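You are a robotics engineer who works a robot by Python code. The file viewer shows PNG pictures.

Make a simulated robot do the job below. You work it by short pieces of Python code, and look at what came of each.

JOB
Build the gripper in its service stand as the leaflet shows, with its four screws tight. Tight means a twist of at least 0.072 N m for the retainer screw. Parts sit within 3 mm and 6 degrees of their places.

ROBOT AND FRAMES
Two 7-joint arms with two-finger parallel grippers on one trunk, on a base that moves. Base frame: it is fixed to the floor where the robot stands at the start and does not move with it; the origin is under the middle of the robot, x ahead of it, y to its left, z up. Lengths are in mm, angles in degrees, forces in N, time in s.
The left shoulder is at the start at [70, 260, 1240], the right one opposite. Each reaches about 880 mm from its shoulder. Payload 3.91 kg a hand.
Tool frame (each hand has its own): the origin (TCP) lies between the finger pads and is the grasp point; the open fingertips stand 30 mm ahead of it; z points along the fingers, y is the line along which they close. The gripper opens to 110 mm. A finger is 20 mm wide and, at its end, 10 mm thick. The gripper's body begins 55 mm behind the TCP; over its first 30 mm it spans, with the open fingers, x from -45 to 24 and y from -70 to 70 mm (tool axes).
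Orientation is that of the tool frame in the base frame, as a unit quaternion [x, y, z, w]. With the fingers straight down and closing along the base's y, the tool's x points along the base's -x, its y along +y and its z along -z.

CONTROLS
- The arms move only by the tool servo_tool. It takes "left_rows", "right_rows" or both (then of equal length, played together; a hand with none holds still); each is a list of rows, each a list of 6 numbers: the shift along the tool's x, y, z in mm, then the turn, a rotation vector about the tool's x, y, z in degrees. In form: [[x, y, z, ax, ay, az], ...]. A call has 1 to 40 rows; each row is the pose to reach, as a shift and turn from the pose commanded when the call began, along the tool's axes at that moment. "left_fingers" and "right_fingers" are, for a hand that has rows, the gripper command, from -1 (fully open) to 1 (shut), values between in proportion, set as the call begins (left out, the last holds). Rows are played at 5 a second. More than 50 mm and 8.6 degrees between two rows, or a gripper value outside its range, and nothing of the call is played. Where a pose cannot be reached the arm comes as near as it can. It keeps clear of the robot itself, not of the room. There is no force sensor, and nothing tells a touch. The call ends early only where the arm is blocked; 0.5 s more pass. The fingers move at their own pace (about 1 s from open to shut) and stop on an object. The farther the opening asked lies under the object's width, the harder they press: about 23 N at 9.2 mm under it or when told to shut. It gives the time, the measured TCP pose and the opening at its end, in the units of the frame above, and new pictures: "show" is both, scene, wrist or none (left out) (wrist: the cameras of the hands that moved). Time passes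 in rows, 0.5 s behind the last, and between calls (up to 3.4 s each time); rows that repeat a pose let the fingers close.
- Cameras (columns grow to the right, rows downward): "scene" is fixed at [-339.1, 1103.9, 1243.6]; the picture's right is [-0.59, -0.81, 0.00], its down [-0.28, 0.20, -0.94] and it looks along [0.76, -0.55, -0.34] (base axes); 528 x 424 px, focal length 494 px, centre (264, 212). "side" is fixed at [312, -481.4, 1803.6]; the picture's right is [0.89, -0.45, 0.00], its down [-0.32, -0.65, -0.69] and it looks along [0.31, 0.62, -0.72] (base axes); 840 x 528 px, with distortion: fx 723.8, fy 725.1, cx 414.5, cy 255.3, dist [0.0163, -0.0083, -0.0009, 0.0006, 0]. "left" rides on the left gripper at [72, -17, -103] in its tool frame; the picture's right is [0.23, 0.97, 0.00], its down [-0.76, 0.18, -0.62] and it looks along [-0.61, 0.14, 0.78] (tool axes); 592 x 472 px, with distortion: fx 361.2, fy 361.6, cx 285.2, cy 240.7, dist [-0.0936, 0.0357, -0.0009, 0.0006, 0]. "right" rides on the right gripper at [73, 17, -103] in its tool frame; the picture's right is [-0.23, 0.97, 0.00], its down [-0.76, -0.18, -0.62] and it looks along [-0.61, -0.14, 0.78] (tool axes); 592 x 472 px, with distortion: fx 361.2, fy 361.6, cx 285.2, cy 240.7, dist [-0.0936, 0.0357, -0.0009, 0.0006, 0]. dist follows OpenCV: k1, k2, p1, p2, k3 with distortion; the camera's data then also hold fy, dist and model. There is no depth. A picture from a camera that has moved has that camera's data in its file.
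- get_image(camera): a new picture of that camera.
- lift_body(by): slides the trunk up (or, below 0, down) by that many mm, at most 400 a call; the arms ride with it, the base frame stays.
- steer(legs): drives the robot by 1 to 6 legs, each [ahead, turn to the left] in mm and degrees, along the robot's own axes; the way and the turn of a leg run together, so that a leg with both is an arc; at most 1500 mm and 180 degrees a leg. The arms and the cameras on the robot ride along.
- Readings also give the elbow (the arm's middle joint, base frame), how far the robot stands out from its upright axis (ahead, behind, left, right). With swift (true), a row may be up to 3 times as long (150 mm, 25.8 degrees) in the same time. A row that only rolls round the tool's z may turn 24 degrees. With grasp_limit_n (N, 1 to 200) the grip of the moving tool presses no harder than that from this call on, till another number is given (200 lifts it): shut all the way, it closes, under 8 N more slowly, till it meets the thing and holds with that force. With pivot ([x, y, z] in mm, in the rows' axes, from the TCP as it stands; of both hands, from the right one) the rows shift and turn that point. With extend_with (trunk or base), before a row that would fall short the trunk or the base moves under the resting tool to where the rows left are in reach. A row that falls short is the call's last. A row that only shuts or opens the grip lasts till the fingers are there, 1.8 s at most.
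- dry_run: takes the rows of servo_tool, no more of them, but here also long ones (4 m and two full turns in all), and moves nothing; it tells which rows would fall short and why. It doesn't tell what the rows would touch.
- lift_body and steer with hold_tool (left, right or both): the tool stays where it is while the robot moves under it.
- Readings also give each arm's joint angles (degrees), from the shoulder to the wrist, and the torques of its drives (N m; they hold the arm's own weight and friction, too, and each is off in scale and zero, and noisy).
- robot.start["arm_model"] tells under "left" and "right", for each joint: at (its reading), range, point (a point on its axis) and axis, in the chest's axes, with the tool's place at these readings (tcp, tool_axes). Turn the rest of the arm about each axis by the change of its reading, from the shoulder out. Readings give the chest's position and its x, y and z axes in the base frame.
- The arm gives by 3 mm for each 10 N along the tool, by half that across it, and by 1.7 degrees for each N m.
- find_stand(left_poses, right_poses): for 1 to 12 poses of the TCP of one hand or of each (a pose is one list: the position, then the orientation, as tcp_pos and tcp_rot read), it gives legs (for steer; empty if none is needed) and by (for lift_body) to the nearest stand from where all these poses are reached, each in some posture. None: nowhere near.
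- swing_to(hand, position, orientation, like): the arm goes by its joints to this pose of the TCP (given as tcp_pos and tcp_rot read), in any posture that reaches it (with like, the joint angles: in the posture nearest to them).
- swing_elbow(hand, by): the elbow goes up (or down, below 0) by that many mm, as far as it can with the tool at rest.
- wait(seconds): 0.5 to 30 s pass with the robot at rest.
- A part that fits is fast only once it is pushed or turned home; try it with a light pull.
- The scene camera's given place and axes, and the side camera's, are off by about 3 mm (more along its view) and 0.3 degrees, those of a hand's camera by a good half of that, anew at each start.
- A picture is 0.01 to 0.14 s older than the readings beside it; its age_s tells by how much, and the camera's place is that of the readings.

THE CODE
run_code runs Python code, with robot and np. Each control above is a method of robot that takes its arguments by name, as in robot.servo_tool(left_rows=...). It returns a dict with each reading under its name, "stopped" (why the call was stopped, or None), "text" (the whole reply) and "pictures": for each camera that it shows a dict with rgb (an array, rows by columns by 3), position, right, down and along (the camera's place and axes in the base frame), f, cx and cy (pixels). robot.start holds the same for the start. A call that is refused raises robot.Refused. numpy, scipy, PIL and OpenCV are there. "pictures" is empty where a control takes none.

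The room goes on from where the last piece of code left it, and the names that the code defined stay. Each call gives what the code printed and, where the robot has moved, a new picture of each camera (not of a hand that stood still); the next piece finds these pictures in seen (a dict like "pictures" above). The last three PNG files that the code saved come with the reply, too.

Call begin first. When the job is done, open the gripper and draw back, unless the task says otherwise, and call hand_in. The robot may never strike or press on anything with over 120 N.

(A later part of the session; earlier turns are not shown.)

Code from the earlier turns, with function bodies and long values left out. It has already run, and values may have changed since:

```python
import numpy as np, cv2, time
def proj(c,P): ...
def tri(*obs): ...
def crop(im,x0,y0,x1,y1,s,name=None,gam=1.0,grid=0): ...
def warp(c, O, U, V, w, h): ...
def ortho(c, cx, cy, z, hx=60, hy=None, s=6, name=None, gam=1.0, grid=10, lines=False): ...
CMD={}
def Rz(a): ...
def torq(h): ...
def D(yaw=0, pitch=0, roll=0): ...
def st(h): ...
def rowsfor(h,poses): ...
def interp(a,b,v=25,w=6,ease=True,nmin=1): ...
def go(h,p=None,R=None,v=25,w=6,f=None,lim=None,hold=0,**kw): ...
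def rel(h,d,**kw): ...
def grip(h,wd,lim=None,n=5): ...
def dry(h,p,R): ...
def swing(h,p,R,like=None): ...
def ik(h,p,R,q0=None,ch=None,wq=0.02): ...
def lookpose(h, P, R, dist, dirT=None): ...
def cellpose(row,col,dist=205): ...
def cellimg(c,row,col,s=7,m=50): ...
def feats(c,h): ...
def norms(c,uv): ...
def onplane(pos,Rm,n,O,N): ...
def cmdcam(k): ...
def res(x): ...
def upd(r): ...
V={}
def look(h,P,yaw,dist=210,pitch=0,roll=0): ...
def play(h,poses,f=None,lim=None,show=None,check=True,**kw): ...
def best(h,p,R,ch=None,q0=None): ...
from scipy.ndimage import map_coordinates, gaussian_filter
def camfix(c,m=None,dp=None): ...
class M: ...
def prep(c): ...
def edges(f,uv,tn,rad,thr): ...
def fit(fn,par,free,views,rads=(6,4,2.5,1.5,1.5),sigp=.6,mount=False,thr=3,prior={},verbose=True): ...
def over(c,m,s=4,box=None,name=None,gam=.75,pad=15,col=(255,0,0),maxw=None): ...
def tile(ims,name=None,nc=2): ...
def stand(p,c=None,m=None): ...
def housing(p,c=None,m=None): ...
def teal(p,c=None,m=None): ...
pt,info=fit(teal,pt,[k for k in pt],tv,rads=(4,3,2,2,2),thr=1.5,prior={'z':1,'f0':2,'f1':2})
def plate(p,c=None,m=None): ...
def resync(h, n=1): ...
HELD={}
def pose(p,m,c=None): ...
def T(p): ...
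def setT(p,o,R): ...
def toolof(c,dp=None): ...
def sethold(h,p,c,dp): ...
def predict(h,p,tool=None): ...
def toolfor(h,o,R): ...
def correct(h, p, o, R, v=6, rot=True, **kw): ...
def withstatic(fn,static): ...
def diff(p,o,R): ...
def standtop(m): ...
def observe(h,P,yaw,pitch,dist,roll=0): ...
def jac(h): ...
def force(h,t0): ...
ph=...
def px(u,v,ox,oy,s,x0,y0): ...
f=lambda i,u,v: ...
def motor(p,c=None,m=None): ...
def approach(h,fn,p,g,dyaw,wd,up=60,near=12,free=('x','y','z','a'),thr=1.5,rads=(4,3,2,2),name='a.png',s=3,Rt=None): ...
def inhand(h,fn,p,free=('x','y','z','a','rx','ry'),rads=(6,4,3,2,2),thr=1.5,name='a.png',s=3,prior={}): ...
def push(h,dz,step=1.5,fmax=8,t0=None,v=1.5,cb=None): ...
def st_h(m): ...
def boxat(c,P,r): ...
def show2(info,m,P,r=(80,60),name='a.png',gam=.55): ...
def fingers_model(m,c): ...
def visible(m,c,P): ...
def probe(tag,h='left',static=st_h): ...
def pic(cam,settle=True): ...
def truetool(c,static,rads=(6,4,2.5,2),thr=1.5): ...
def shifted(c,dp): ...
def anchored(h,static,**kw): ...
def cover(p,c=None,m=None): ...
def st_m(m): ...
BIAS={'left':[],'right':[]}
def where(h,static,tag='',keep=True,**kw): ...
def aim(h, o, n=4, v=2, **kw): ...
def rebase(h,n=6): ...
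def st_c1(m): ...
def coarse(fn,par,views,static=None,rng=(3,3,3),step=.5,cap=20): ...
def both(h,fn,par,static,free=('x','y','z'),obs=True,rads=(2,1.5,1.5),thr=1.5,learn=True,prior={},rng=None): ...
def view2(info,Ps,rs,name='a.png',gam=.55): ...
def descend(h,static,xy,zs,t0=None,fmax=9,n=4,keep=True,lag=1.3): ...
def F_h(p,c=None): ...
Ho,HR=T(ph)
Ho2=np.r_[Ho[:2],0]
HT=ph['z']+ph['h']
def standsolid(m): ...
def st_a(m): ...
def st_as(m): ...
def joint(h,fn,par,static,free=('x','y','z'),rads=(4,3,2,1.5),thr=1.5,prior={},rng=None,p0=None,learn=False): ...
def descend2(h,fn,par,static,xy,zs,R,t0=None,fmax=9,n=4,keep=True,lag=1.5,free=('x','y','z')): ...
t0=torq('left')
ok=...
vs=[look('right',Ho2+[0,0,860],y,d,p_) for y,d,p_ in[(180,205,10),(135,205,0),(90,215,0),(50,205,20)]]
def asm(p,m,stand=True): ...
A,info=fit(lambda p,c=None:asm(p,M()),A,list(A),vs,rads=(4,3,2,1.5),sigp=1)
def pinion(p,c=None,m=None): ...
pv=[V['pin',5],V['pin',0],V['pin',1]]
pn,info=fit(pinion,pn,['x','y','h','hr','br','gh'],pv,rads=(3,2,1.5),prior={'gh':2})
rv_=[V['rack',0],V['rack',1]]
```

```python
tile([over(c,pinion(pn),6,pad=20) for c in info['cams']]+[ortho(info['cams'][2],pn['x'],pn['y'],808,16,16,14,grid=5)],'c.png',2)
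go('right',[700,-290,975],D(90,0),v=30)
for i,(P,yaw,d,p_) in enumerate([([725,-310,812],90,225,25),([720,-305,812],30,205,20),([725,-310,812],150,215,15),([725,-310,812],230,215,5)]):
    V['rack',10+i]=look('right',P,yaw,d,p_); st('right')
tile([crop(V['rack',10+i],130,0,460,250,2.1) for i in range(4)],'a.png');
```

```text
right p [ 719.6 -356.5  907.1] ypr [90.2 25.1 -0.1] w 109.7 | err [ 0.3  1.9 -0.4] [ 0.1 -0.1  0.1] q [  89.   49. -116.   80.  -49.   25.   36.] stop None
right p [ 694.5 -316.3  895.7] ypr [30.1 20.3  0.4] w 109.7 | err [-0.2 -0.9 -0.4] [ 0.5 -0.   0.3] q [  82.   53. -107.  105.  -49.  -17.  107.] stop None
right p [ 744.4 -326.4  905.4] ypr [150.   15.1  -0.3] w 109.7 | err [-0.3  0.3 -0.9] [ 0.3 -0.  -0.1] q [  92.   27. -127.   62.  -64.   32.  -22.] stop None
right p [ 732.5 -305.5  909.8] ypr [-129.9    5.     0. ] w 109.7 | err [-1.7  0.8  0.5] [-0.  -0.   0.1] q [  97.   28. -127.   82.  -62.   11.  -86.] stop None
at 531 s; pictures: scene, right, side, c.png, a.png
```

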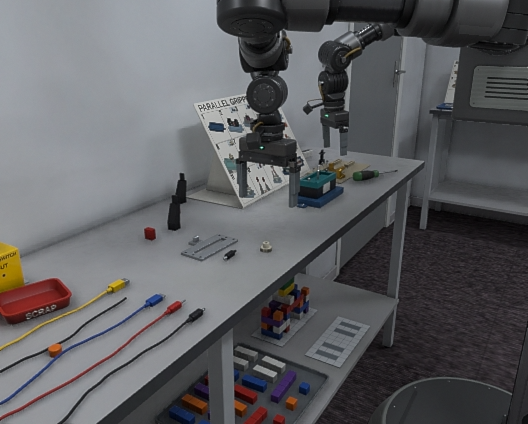

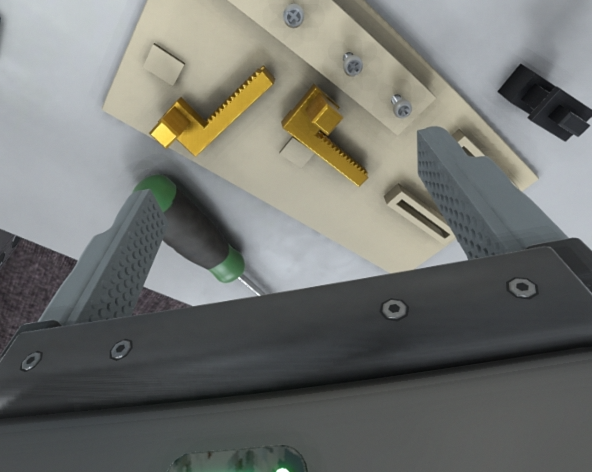

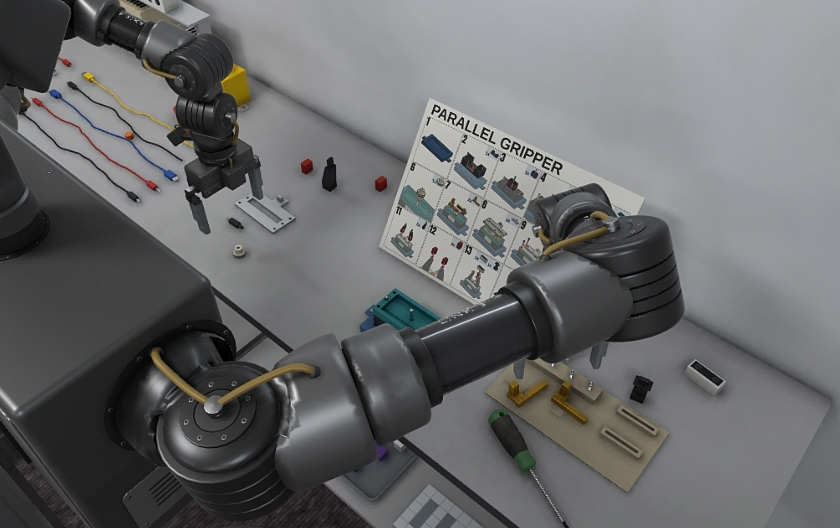

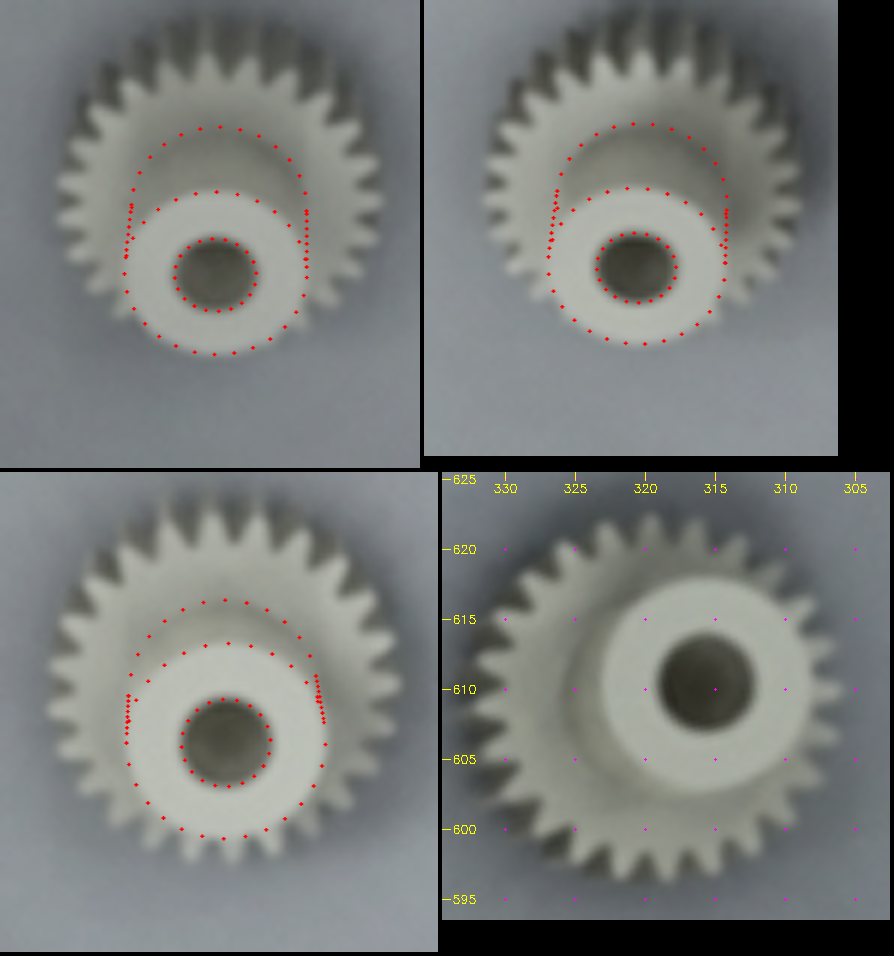

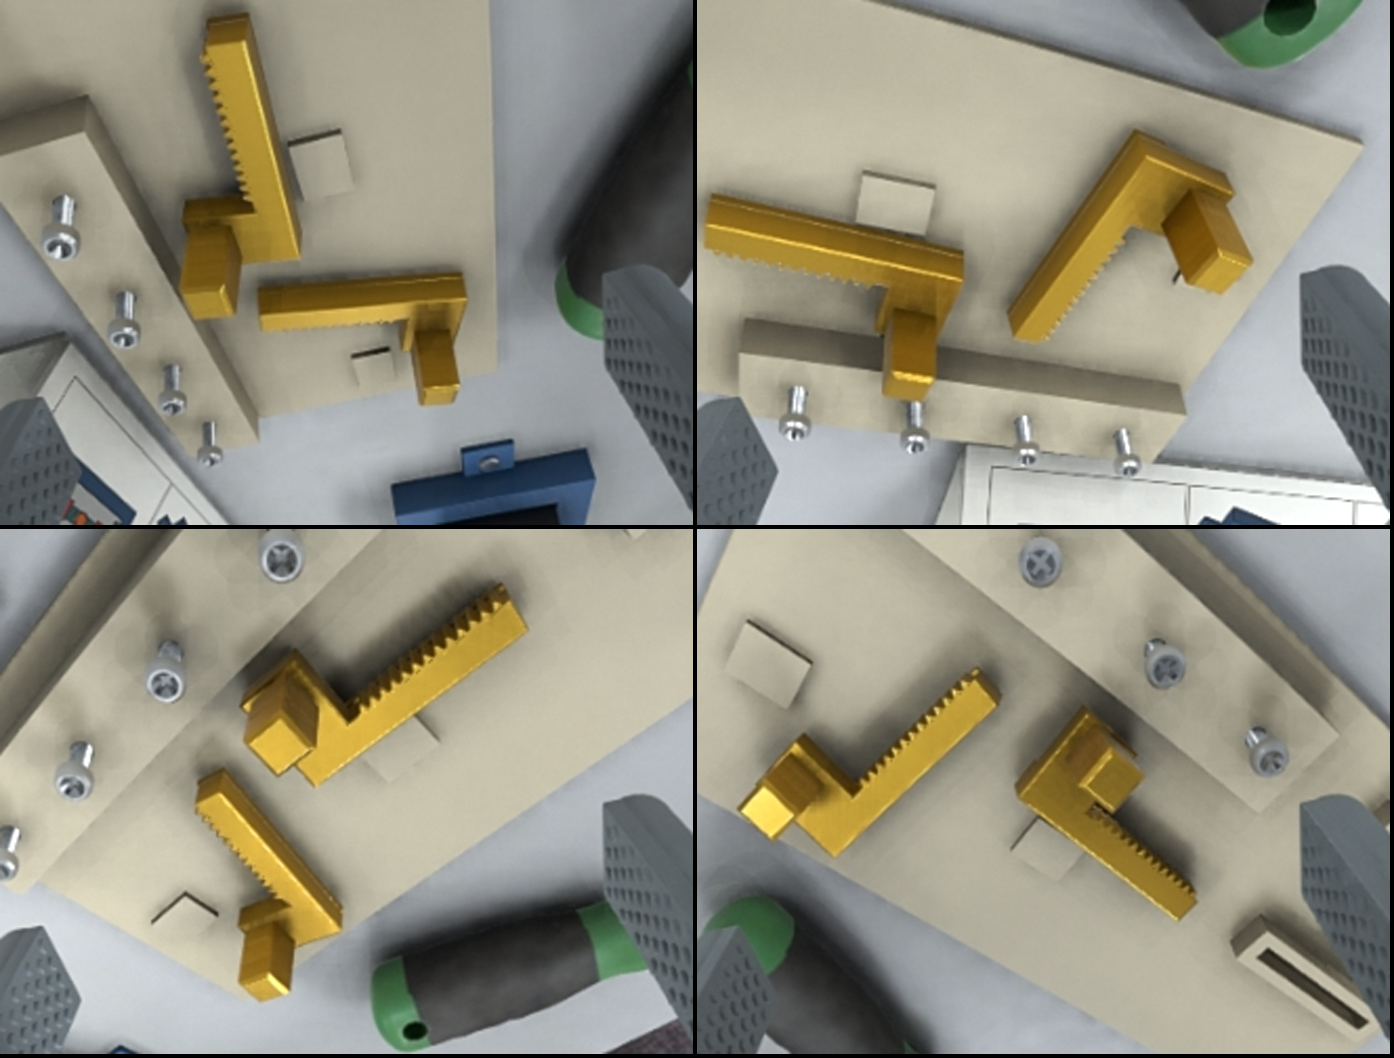

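```python
def rack(p,c=None,m=None):
    m=pose(p,m or M()); x0,xr,x1,y0,y1,ye,h,zb=[p[k] for k in('x0','xr','x1','y0','y1','ye','h','zb')]
    m.solid(x0,xr+1,ye,y1,0,h); m.solid(xr,x1,y0,y1,zb,h)
    L=m.line
    L([x0,ye,h],[x0,y1,h],16);L([x0,ye,0],[x0,y1,0],16);L([x0,y1,h],[x1,y1,h]);L([x1,y0,h],[x1,y1,h],8);L([xr+2,y0,h],[x1,y0,h],8);L([x0,ye,h],[xr,ye,h],6);L([x0,ye,0],[xr,ye,0],6)
    L([x0,ye,0],[x0,ye,h],5);L([x0,y1,0],[x0,y1,h],5);L([xr,ye,0],[xr,ye,h],5);L([x1,y0,zb],[x1,y0,h],4);L([x1,y1,zb],[x1,y1,h],4);L([x1,y0,zb],[x1,y1,zb],8);L([xr+2,y0,zb],[x1,y0,zb],6);L([xr+2,y1,zb],[x1,y1,zb],6)
    m.box(-p['px'],p['px'],-p['py'],p['py'],h,p['hp'],8,bottom=False)
    return m
RD=dict(x0=-21.5,xr=-13.3,x1=7,y0=-9,y1=9,ye=-56,h=10,zb=2.3,px=6,py=6,hp=31)
rv_=[V['rack',i] for i in(0,1,10,11,12,13)]
R2=dict(RD,x=747,y=-324,z=800.5,a=-3.5,ry=6,rx=0); R1=dict(RD,x=694.5,y=-263,z=800.5,a=77,ry=6,rx=0)
R2=coarse(rack,R2,rv_,rng=(4,4,3),step=1); R1=coarse(rack,R1,rv_,rng=(4,4,3),step=1)
PK=['x','y','z','a','ry','rx']
def two(p,c=None):
    m=M(); rack(dict(p,**{k:p[k+'_1'] for k in PK}),None,m); rack(dict(p,**{k:p[k+'_2'] for k in PK}),None,m); return m
P2=dict(RD,**{k+'_1':R1[k] for k in PK},**{k+'_2':R2[k] for k in PK})
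P2,info=fit(two,P2,list(P2),rv_,rads=(4,3,2,1.5,1.5),thr=2,prior={k:1.5 for k in RD})
tile([over(c,two(P2),3,gam=.7,maxw=680) for c in info['cams'][2:]],'a.png');
```

```text
coarse [0. 1. 1.]
  coarse [-1.  0.  1.]
x0=-21.83(0.13) xr=-13.03(0.25) x1=6.86(0.14) y0=-8.56(0.11) y1=9.03(0.10) ye=-54.83(0.16) h=10.19(0.14) zb=2.59(0.27) px=5.90(0.05) py=5.89(0.05) hp=31.29(0.18) x_1=693.84(0.29) y_1=-263.85(0.38) z_1=802.10(0.53) a_1=78.62(0.15) ry_1=7.27(0.33) rx_1=-0.21(0.22) x_2=746.21(0.30) y_2=-323.42(0.29) z_2=802.05(0.54) a_2=-3.02(0.14) ry_2=7.44(0.32) rx_2=-0.26(0.22) | n 1403 med 0.22
at 531 s; pictures: a.png
```

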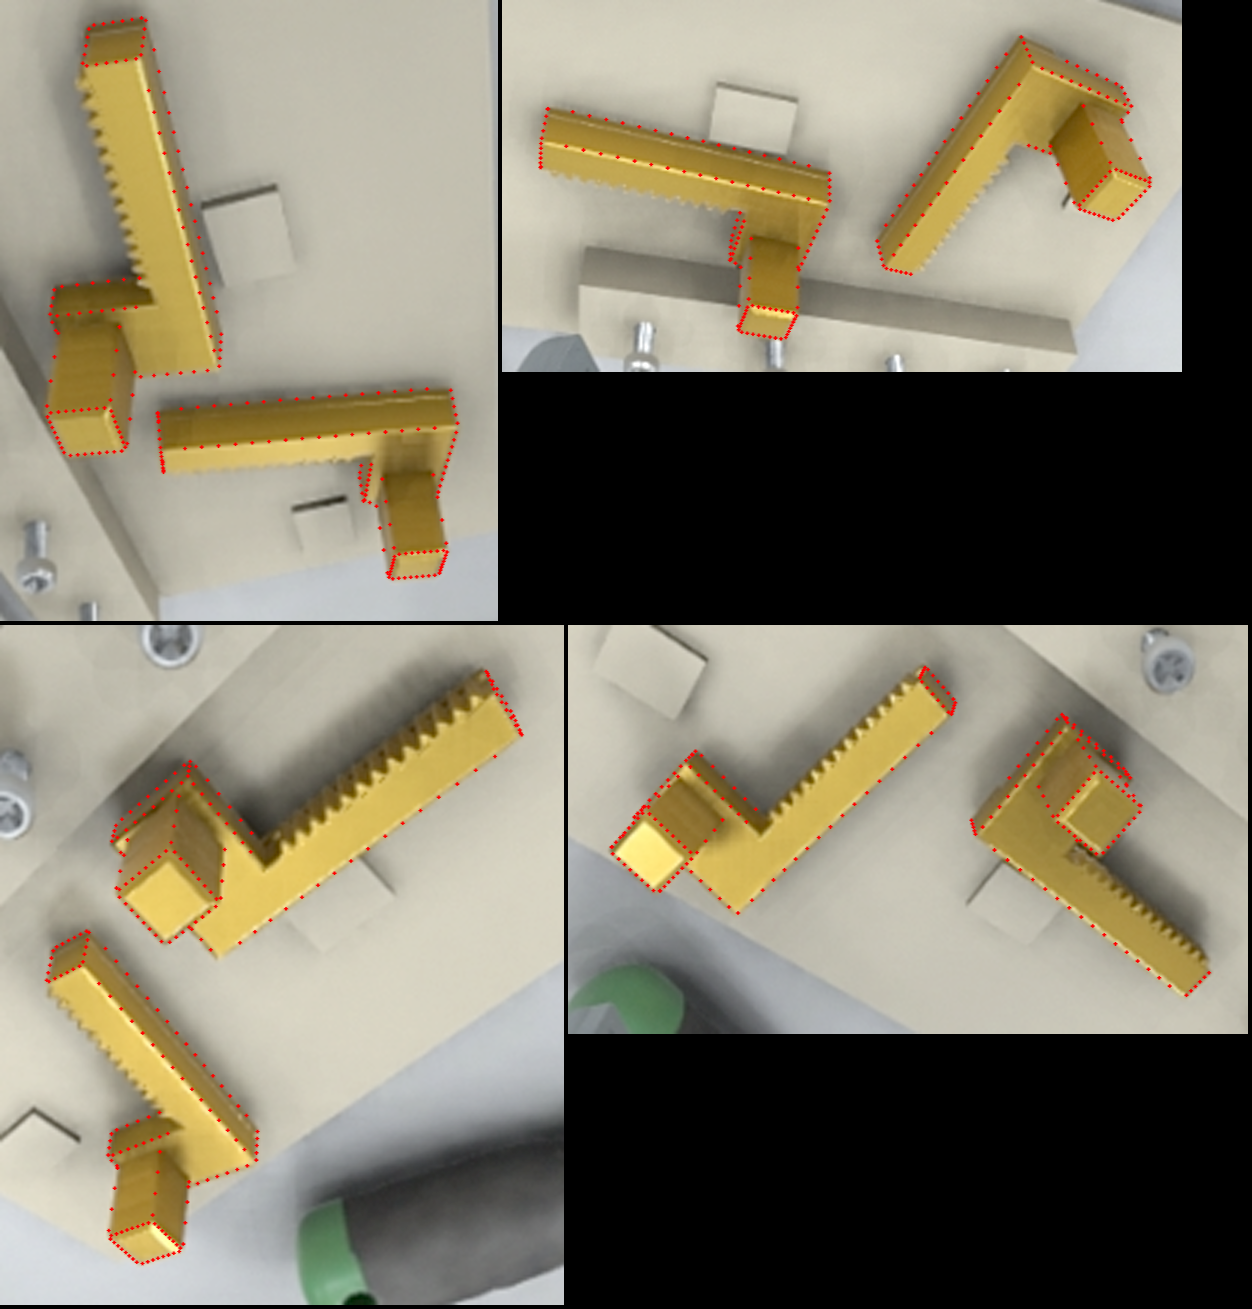

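```python
RD={k:P2[k] for k in RD}; R1=dict(RD,**{k:P2[k+'_1'] for k in PK}); R2=dict(RD,**{k:P2[k+'_2'] for k in PK})
rcams=info['cams']
def local(c,p,O,U,W_,w,h):
    o,R=T(p); return warp(c,o+R@np.array(O,float),R@np.array(U,float),R@np.array(W_,float),w,h)
ims=[]
for i,pp_ in((0,R2),(1,R2),(5,R2),(0,R1),(5,R1)):
    im=np.ascontiguousarray(local(rcams[i],pp_,[-6,12,RD['h']],[0,-1/14,0],[-1/14,0,0],72*14,18*14))
    g=im.astype(float); prof=(g[int(5.7*14):int(6.5*14),:,0]-g[int(5.7*14):int(6.5*14),:,2]*.5).mean(0); y=12-np.arange(len(prof))/14; k=(y<-13)&(y>-13-12*np.pi)
    z=((prof[k]-prof[k].mean())*np.exp(2j*y[k])).sum(); print(i,'tooth at y=%.2f'%(np.angle(z)/2-4*np.pi),abs(z)/k.sum())
    for yy in range(-55,11,5): cv2.line(im,(int((12-yy)*14),0),(int((12-yy)*14),10),(255,0,0),1); cv2.putText(im,str(yy),(int((12-yy)*14)-10,24),0,.4,(255,0,0),1)
    ims.append(im[:170])
tile(ims,'a.png',1)
def pinphase(c,p,z=None):
    o,R=T(p); a=np.radians(np.arange(0,360,.5)); v=0
    for r in(11.8,12.2,12.5):
        uv=proj(c,o+np.c_[r*np.cos(a),r*np.sin(a),0*a+(p['gh'] if z is None else z)]@R.T); v=v+map_coordinates(c['rgb'].astype(float).mean(2),[uv[:,1],uv[:,0]],order=3)
    zz=(v-gaussian_filter(v,20,mode='wrap'))*np.exp(24j*a)
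    return [(np.round(np.degrees(np.angle(s.sum()))/24,1),np.round(abs(s.mean()),1)) for s in np.split(zz,6)],np.degrees(np.angle(zz.sum()))/24
pn,info=fit(pinion,dict(pn,z=800,h=16.5,gh=6.5),['x','y','h','hr','br','gh'],pv,rads=(3,2,1.5),prior={'gh':2})
for c in info['cams']: print(pinphase(c,pn))
```

```text
0 tooth at y=-11.35 16.15392560917525
1 tooth at y=-14.03 19.16007609214571
5 tooth at y=-11.11 8.153747367086297
0 tooth at y=-11.08 14.486475381738456
5 tooth at y=-14.04 15.96913082055074
x=609.52(0.37) y=318.56(0.52) h=16.62(0.98) hr=7.11(0.07) br=3.18(0.07) gh=6.36(1.06) | n 219 med 0.10
([(np.float64(2.5), np.float64(48.0)), (np.float64(2.8), np.float64(43.6)), (np.float64(2.8), np.float64(46.1)), (np.float64(3.0), np.float64(38.0)), (np.float64(1.7), np.float64(4.0)), (np.float64(2.4), np.float64(23.5))], np.float64(2.7013205710443384))
([(np.float64(2.6), np.float64(57.1)), (np.float64(2.8), np.float64(55.4)), (np.float64(3.0), np.float64(33.7)), (np.float64(3.8), np.float64(0.8)), (np.float64(2.1), np.float64(32.3)), (np.float64(2.7), np.float64(36.0))], np.float64(2.65808704433582))
([(np.float64(2.5), np.float64(51.9)), (np.float64(2.6), np.float64(60.2)), (np.float64(2.8), np.float64(58.8)), (np.float64(2.7), np.float64(39.4)), (np.float64(2.6), np.float64(34.0)), (np.float64(2.7), np.float64(35.9))], np.float64(2.6437658809946494))
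at 531 s; pictures: a.png
```

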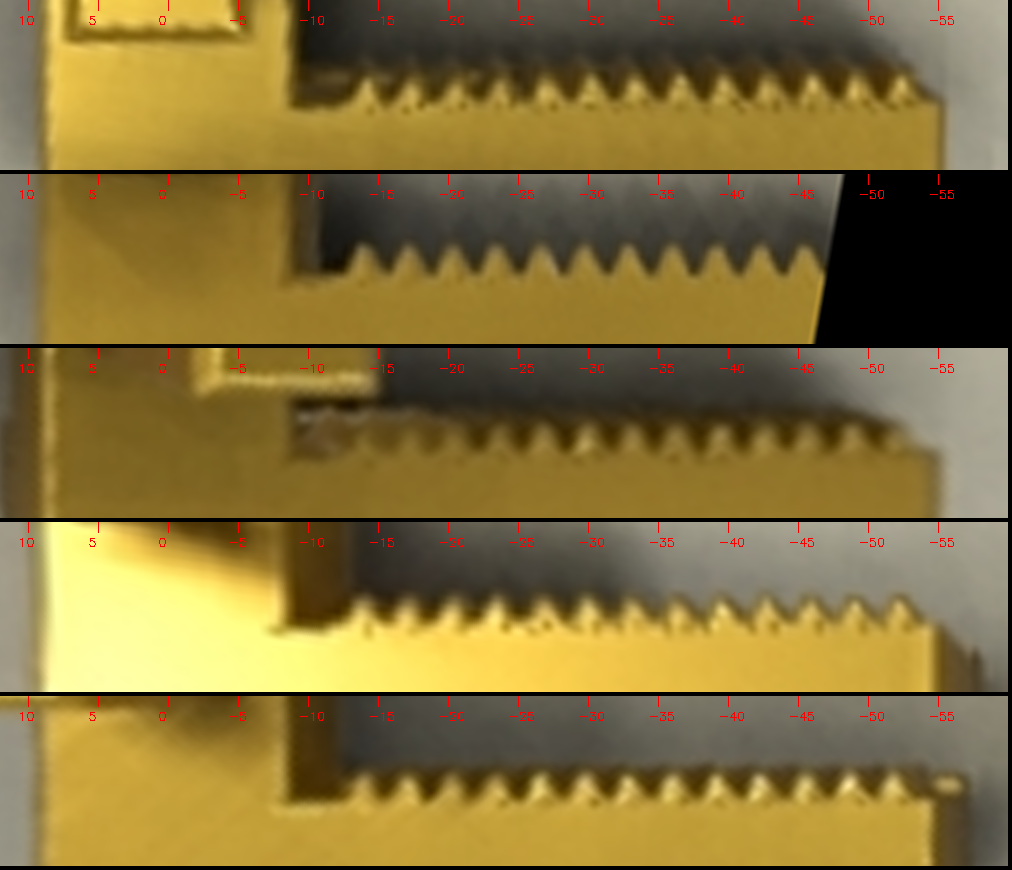

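```python
def st_t(m): asm(A,m)
Ao=np.array([A['x'],A['y'],0]); AR=Rz(A['a']); Sh=Ao+AR@[A['mx_'],A['my_'],0]
go('right',[680,-290,985],D(140)); go('right',[620,-260,980],D(60,30))
pn.update(a=0,h=17,gh=7,z=799.7)
p2,d=approach('left',pinion,pn,[0,0,38.5],-90,36,near=14,free=('x','y','z'),s=6)
rel('left',d,v=5); grip('left',0); st('left'); rel('left',[0,0,110],v=15)
HELD['left']=(np.array([0,0,38.5]),D(-90).T)
tp,tR=toolfor('left',Sh+[0,0,905],Rz(2.1)); go('left',tp,tR,v=25)
tp,tR=toolfor('left',Sh+[0,0,886],Rz(2.1)); go('left',tp,tR,v=8); st('left')
observe('right',Sh+[0,0,872],70,45,215)
p4,info=both('left',pinion,pn,st_t,free=('x','y','z'),rng=(3,3,3)); diff(p4,Sh+[0,0,886],Rz(2.1))
view2(info,Sh+[0,0,888],(50,45),name='b.png')
```

```text
left p [607.7 318.4 854.5] ypr [-90.   -0.1   0.2] w 35.8 | err [-1.8 -0.1  2.3] [ 0.1 -0.2  0. ] q [  84.   43. -118.  107.  -61.  -13.   62.] stop None
x=609.73(0.61) y=318.72(0.68) z=799.70(0.38) | n 78 med 0.16
to go [  1.72   0.46 -15.58]
left p [611.1 318.7 837.7] ypr [-90.   -0.1   0.2] w 12.2 | err [-0.1 -0.4  1.1] [ 0.1 -0.2  0. ] q [  84.   42. -119.  105.  -59.  -13.   61.] stop None
left p [672.3 -61.4 925.3] ypr [-87.8   0.1  -0.1] w 12.2 | err [-1.3  1.5  0.8] [-0.1  0.1  0.1] q [  90.  -14. -113.   68.  -68.    9.   85.] stop None
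right p [ 645.3 -124.6  941.5] ypr [70.  45.  -0.2] w 109.7 | err [-0.3  1.8  0.5] [-0.  -0.1 -0.2] q [ 72.  47. -99. 116. -29. -13.  73.] stop None
  coarse [0.  0.5 1. ]
x=673.03(0.13) y=-62.17(0.16) z=887.70(0.18) | n 582 med 0.18
held [ 0.73  0.17 37.18]
  off by [-0.62  0.78  1.7 ] rot [0.01 0.05 0.06]
at 555 s; pictures: scene, right, left, side, a.png, b.png
```

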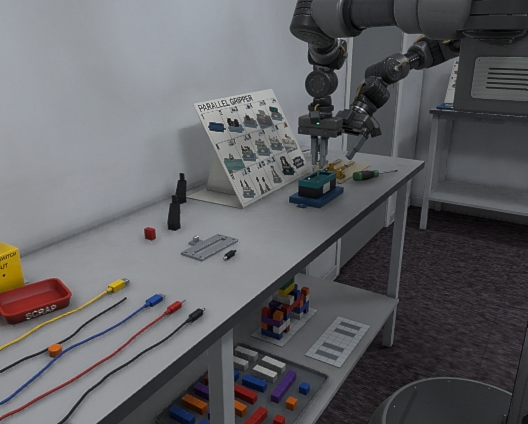

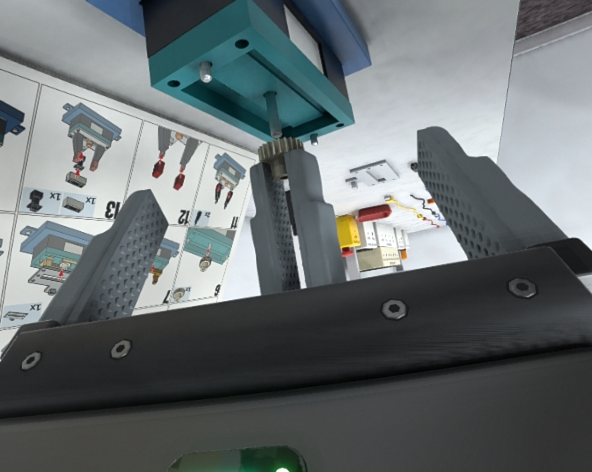

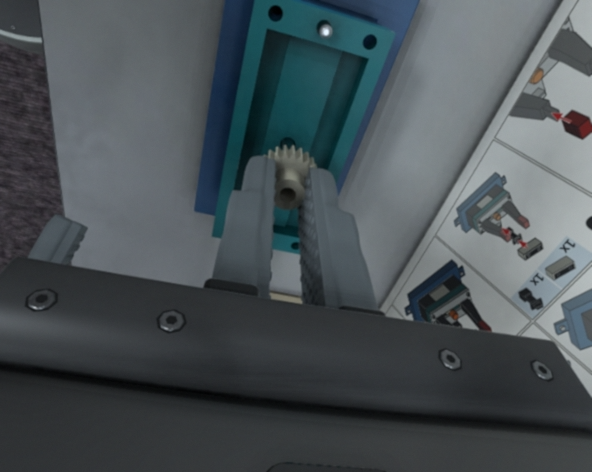

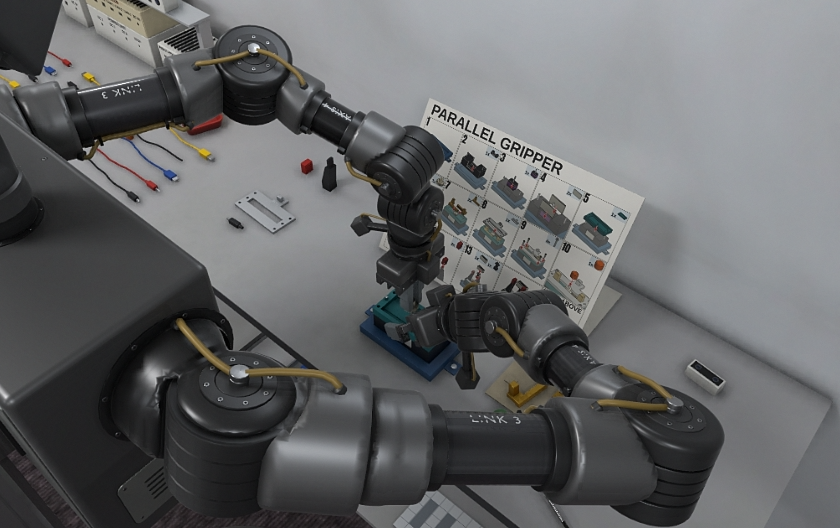

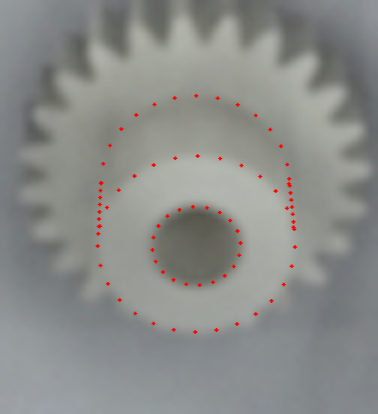

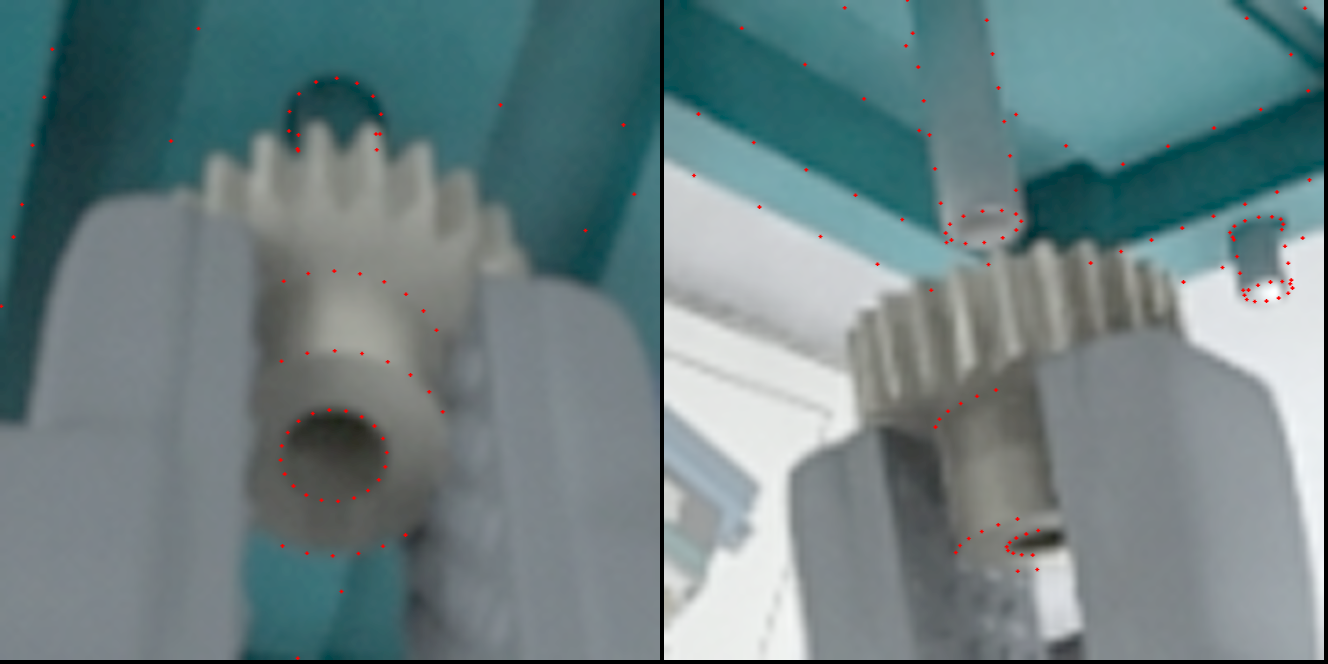

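```python
BIAS['left']=[info['bias']]
descend('left',st_t,Sh,[886,884.5,883]); t0=torq('left')
ok,q,c=descend('left',st_t,Sh,[881.5,880,878.5,877,875],t0,n=5,fmax=6)
p4,info=both('left',pinion,pn,st_t,learn=False); diff(p4,Sh+[0,0,875],Rz(2.1))
view2(info,Sh+[0,0,882],(50,45))
```

```text
z 886.0 err [ 0.02 -0.23 -0.58] F [0. 0. 0.]
  z 884.5 err [-0.33  0.45 -0.29] F [0. 0. 0.]
  z 883.0 err [-0.19  0.26  0.03] F [0. 0. 0.]
  z 881.5 err [ 0.54 -0.74  0.2 ] F [0.  0.6 0.6]
  z 880.0 err [ 0.33 -0.08  0.49] F [-0.4  0.2  0.7]
  z 878.5 err [ 0.1  -0.83  0.01] F [0.1 1.  0.6]
  z 877.0 err [ 0.25 -0.99  0.42] F [0.1 1.  1.1]
  z 875.0 err [-0.19 -0.36 -0.5 ] F [-0.   0.7  1.9]
x=673.50(0.13) y=-63.17(0.15) z=874.58(0.17) | n 516 med 0.18
  off by [-0.15 -0.23 -0.42] rot [ 0.03 -0.05 -0.02]
at 564 s; pictures: scene, left, side, a.png
```

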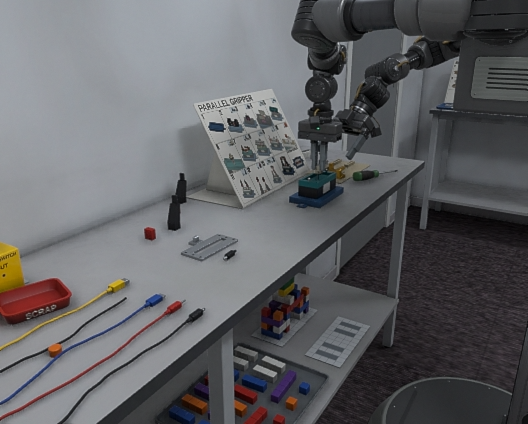

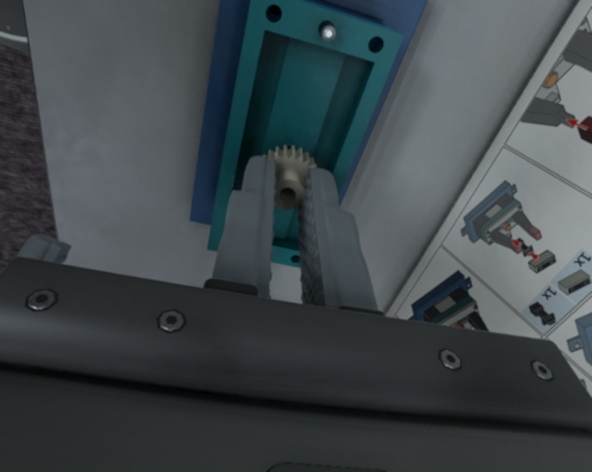

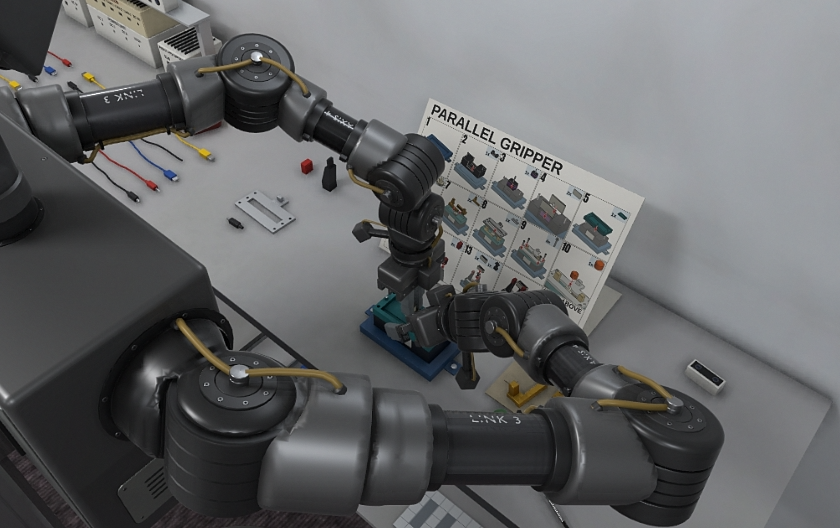

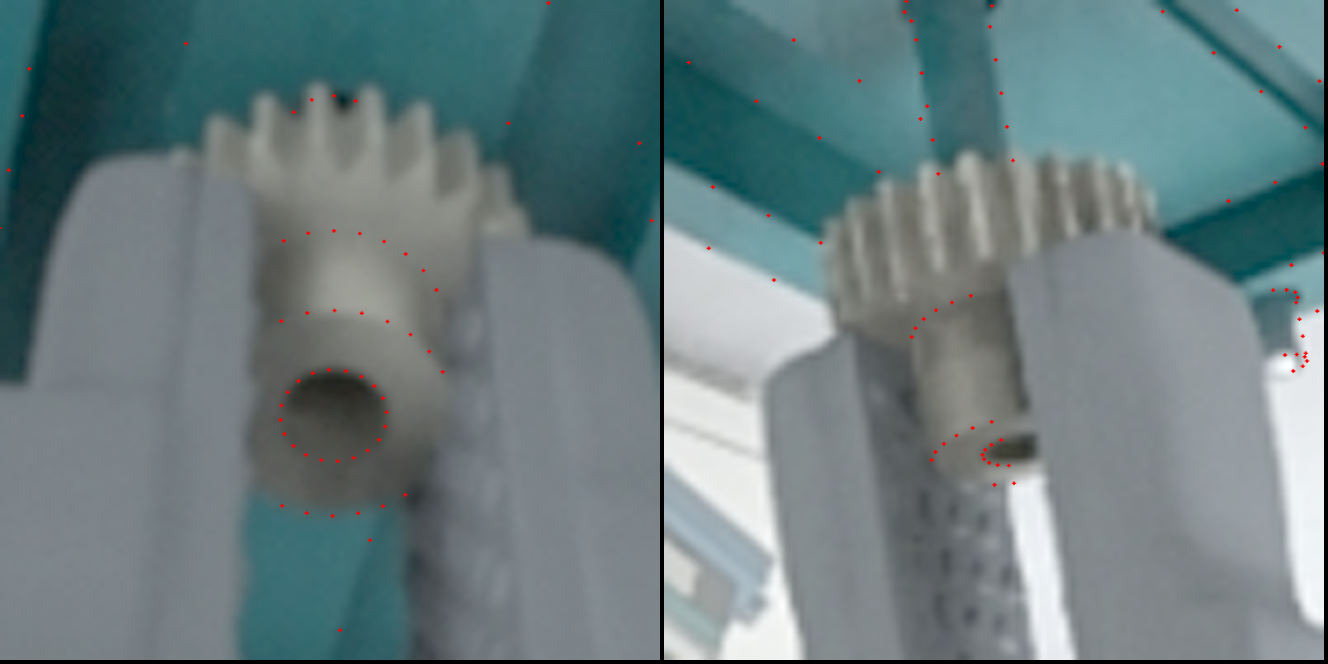

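```python
ok,q,c=descend('left',st_t,Sh+[0,.2,0],[871,866,861,858,856,854.5,853,851.5,850],t0,n=6,fmax=12,keep=False,lag=3)
p4,info=both('left',pinion,pn,st_t,learn=False); diff(p4,Sh+[0,0,854.1],Rz(2.1))
view2(info,Sh+[0,0,864],(50,45))
```

```text
z 871.0 err [ 0.23 -0.37 -0.05] F [ 0.4  0.2 -0.3]
  z 866.0 err [ 0.69  0.27 -0.12] F [0.2 0.7 1.4]
  z 861.0 err [ 0.31 -0.03  0.75] F [0.6 1.3 0.9]
  z 858.0 err [0.22 0.32 1.03] F [0.8 0.1 0.6]
  z 856.0 err [0.42 0.11 0.15] F [0.4 0.9 1. ]
  z 854.5 err [ 0.56 -0.07  0.56] F [ 0.9  1.1 -0.2]
  z 853.0 err [ 0.67 -0.13  2.03] F [0.4 1.5 4. ]
  z 851.5 err [0.59 0.9  4.05] F [1.9 2.9 9.7]
x=674.25(0.18) y=-61.69(0.18) z=854.58(0.23) | n 412 med 0.19
  off by [0.61 1.25 0.48] rot [ 0.09 -0.03  0.05]
at 575 s; pictures: scene, left, side, a.png
```

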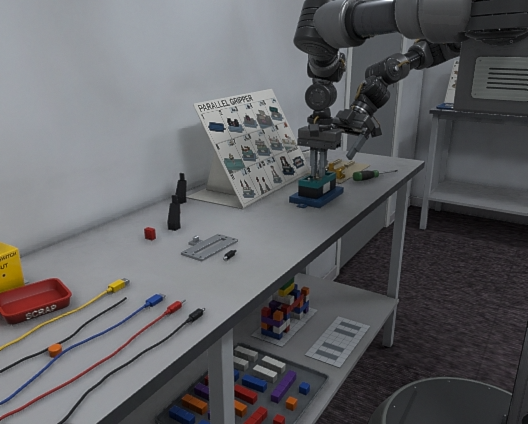

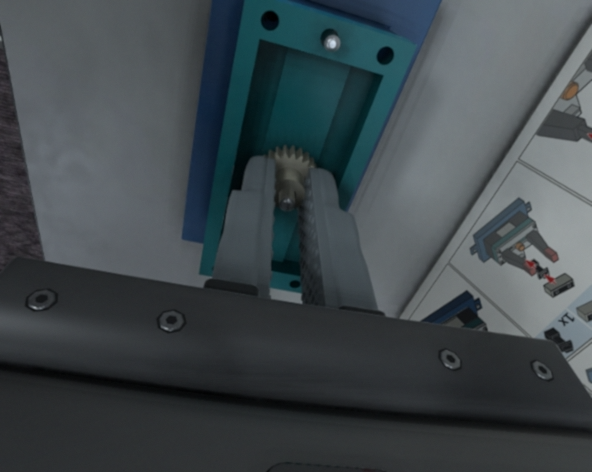

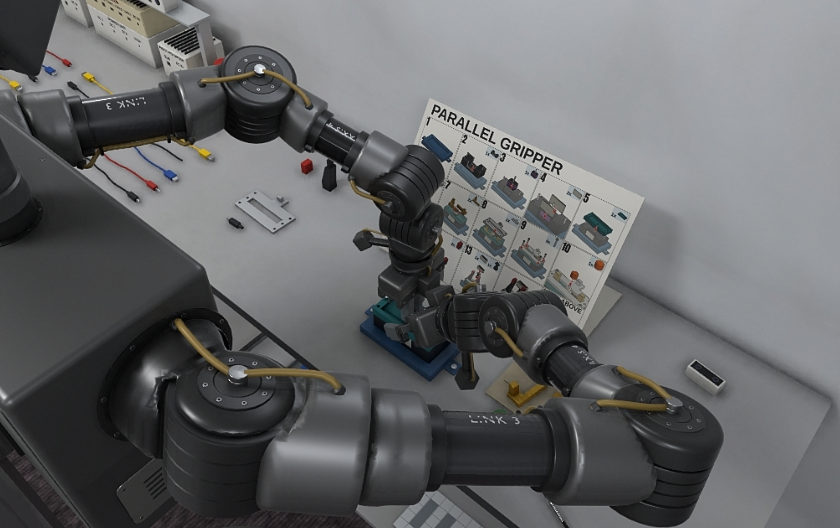

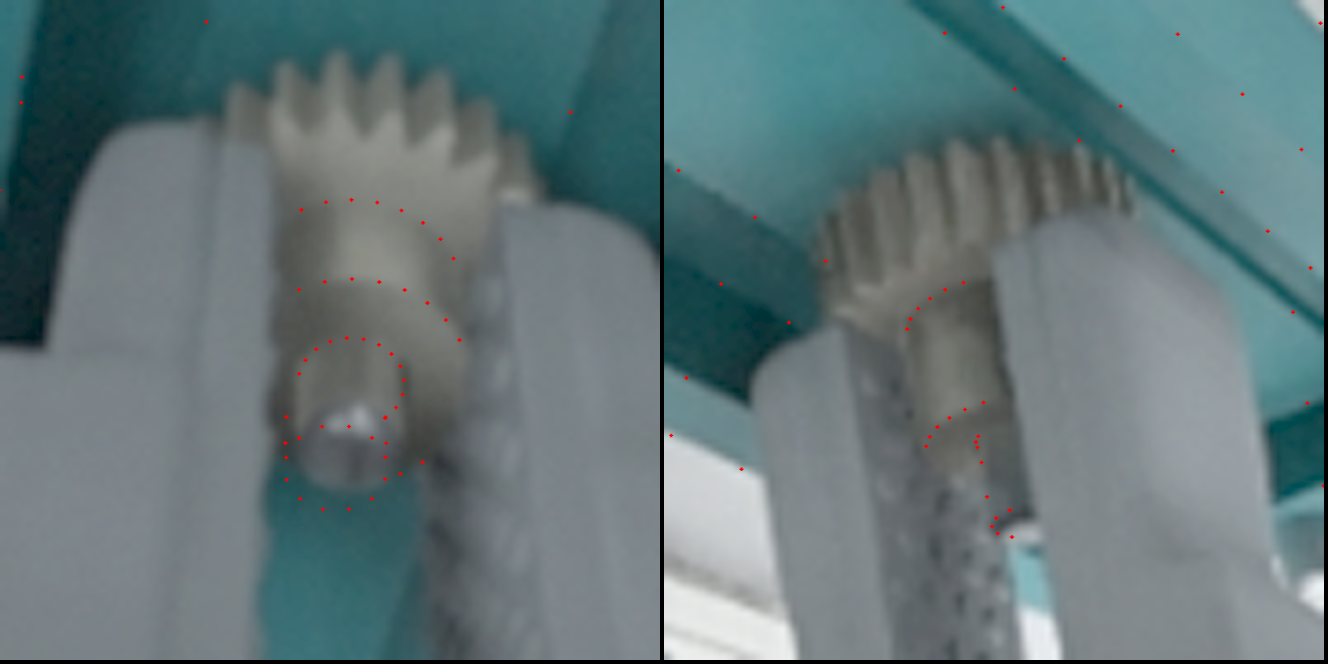

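```python
rel('left',[-.3,-.3,3.5],v=2); grip('left',20); rel('left',[0,0,70],v=12); rebase('left')
go('left',[650,130,990],D(-90,10),f=-1)
go('right',[660,-130,990],D(90,10))
vs=[look('right',Ao+[0,0,862],y,d,p_) for y,d,p_ in[(90,195,0),(135,190,0),(180,185,10)]]
def F_p(p,c=None):
    m=asm(p,M()); o=np.array([p['x'],p['y'],0])+Rz(p['a'])@[p['px_'],p['py_'],0]
    return pinion(dict(pn,x=o[0],y=o[1],z=p['pz'],gh=p['gh'],rx=0,ry=0),None,m)
A2,info=fit(F_p,dict(A,px_=0,py_=0,pz=854.5,gh=7),['x','y','a','mx_','my_','px_','py_','pz','gh'],vs,rads=(4,3,2,1.5),sigp=1)
A.update({k:A2[k] for k in A}); Ao=np.array([A['x'],A['y'],0]); AR=Rz(A['a']); o=Ao+AR@[A2['px_'],A2['py_'],0]
pn.update(x=o[0],y=o[1],z=A2['pz'],gh=A2['gh'],a=0,rx=0,ry=0)
print([round(pinphase(c,pn)[1],2) for c in info['cams']])
tile([over(c,F_p(A2),2.6,gam=.6) for c in info['cams']]+[ortho(info['cams'][0],pn['x'],pn['y'],pn['z']+pn['gh'],24,24,11,grid=5)],'a.png');
```

```text
x=674.38(0.07) y=-62.84(0.13) a=0.46(0.04) mx_=-0.15(0.13) my_=0.29(0.14) px_=0.21(0.09) py_=0.41(0.09) pz=855.28(0.25) gh=7.13(0.34) | n 1081 med 0.17
[np.float64(4.77), np.float64(4.8), np.float64(4.76)]
at 591 s; pictures: scene, right, left, side, a.png
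```

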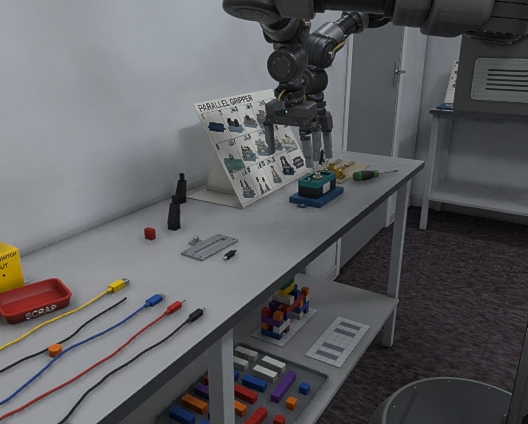

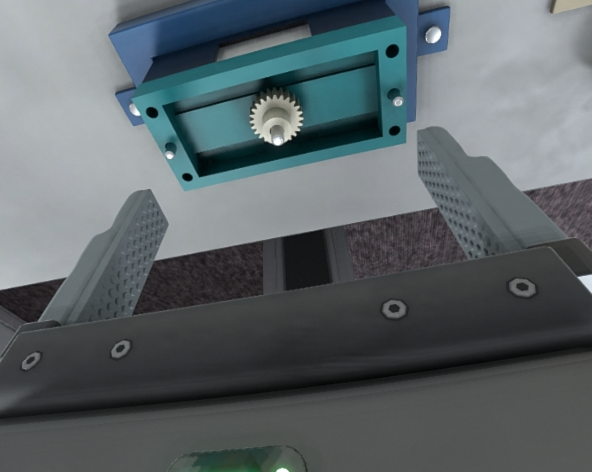

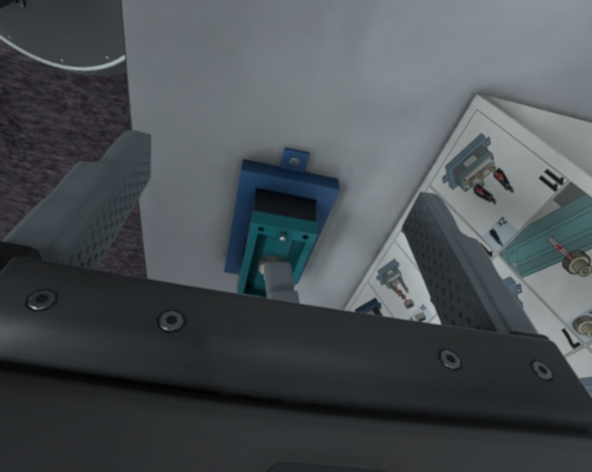

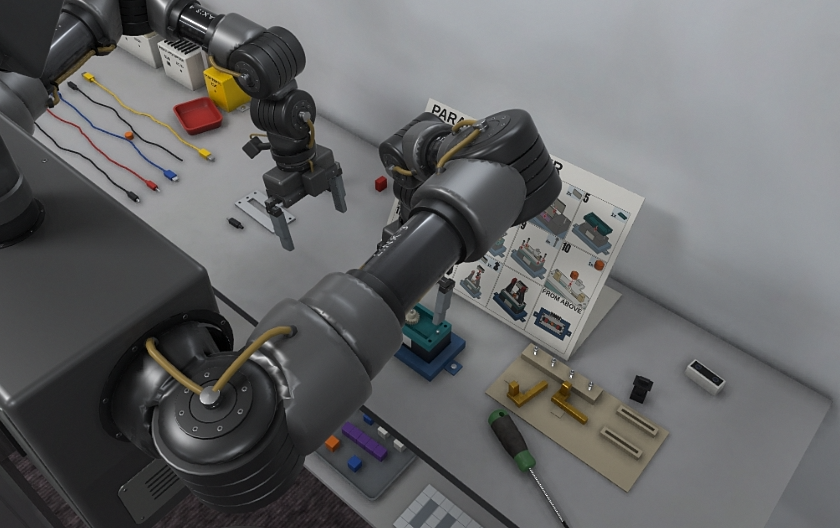

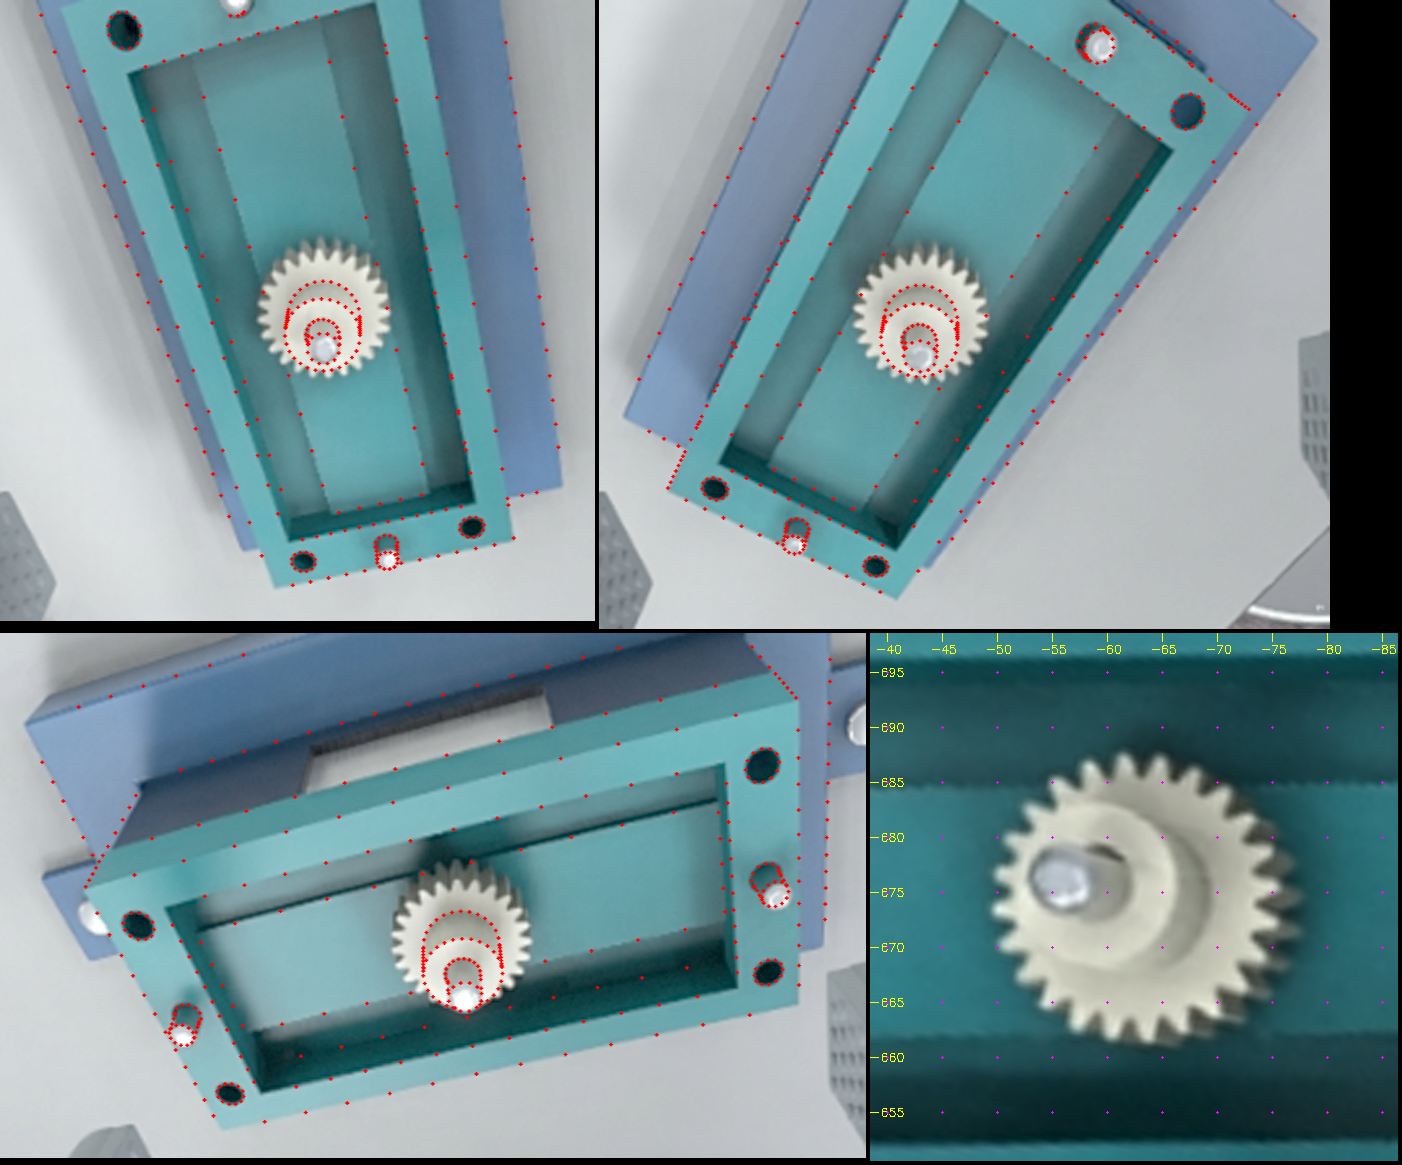

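```python
def screw(p,c=None,m=None):
    m=pose(p,m or M()); # origin: top of head
    m.cyl(0,0,p['hr'],-p['hh'],0,n=20,ns=4); m.cyl(0,0,p['sr'],-p['len'],-p['hh'],top=False,bottom=False,ns=8); return m
sv=rv_+[V['screw',2]]
cs=[camfix(c) for c in sv]
f=lambda i,u,v,ox,oy:(cs[i],px(u,v,ox,oy,2.1,130,0))
print(tri(f(2,61,245,0,0),f(3,795,430,697,0),f(5,1269,757,697,529)))
print(tri(f(2,124,337,0,0),f(3,915,443,697,0),f(5,1166,668,697,529)))
print(tri(f(2,173,405,0,0),f(3,1027,455,697,0),f(5,1040,564,697,529)))
print(tri(f(2,209,458,0,0),f(3,1129,466,697,0)))
```

```text
(array([ 777.26548412, -350.70768458,  830.7683456 ]), [1.280856632822914, 0.06525370178506823, 1.2568905330358882])
(array([ 776.99928882, -315.88611816,  831.05039973]), [1.050765877650848, 0.5267043568128874, 1.7341722580264385])
(array([ 776.51597323, -280.74023538,  830.89025839]), [0.807633623367051, 0.5190852452531778, 1.8122628637463638])
(array([ 776.55983446, -245.04063681,  830.30375168]), [0.37693592000880133, 0.40984422038046836])
at 591 s; pictures: none, as the robot has not moved
```

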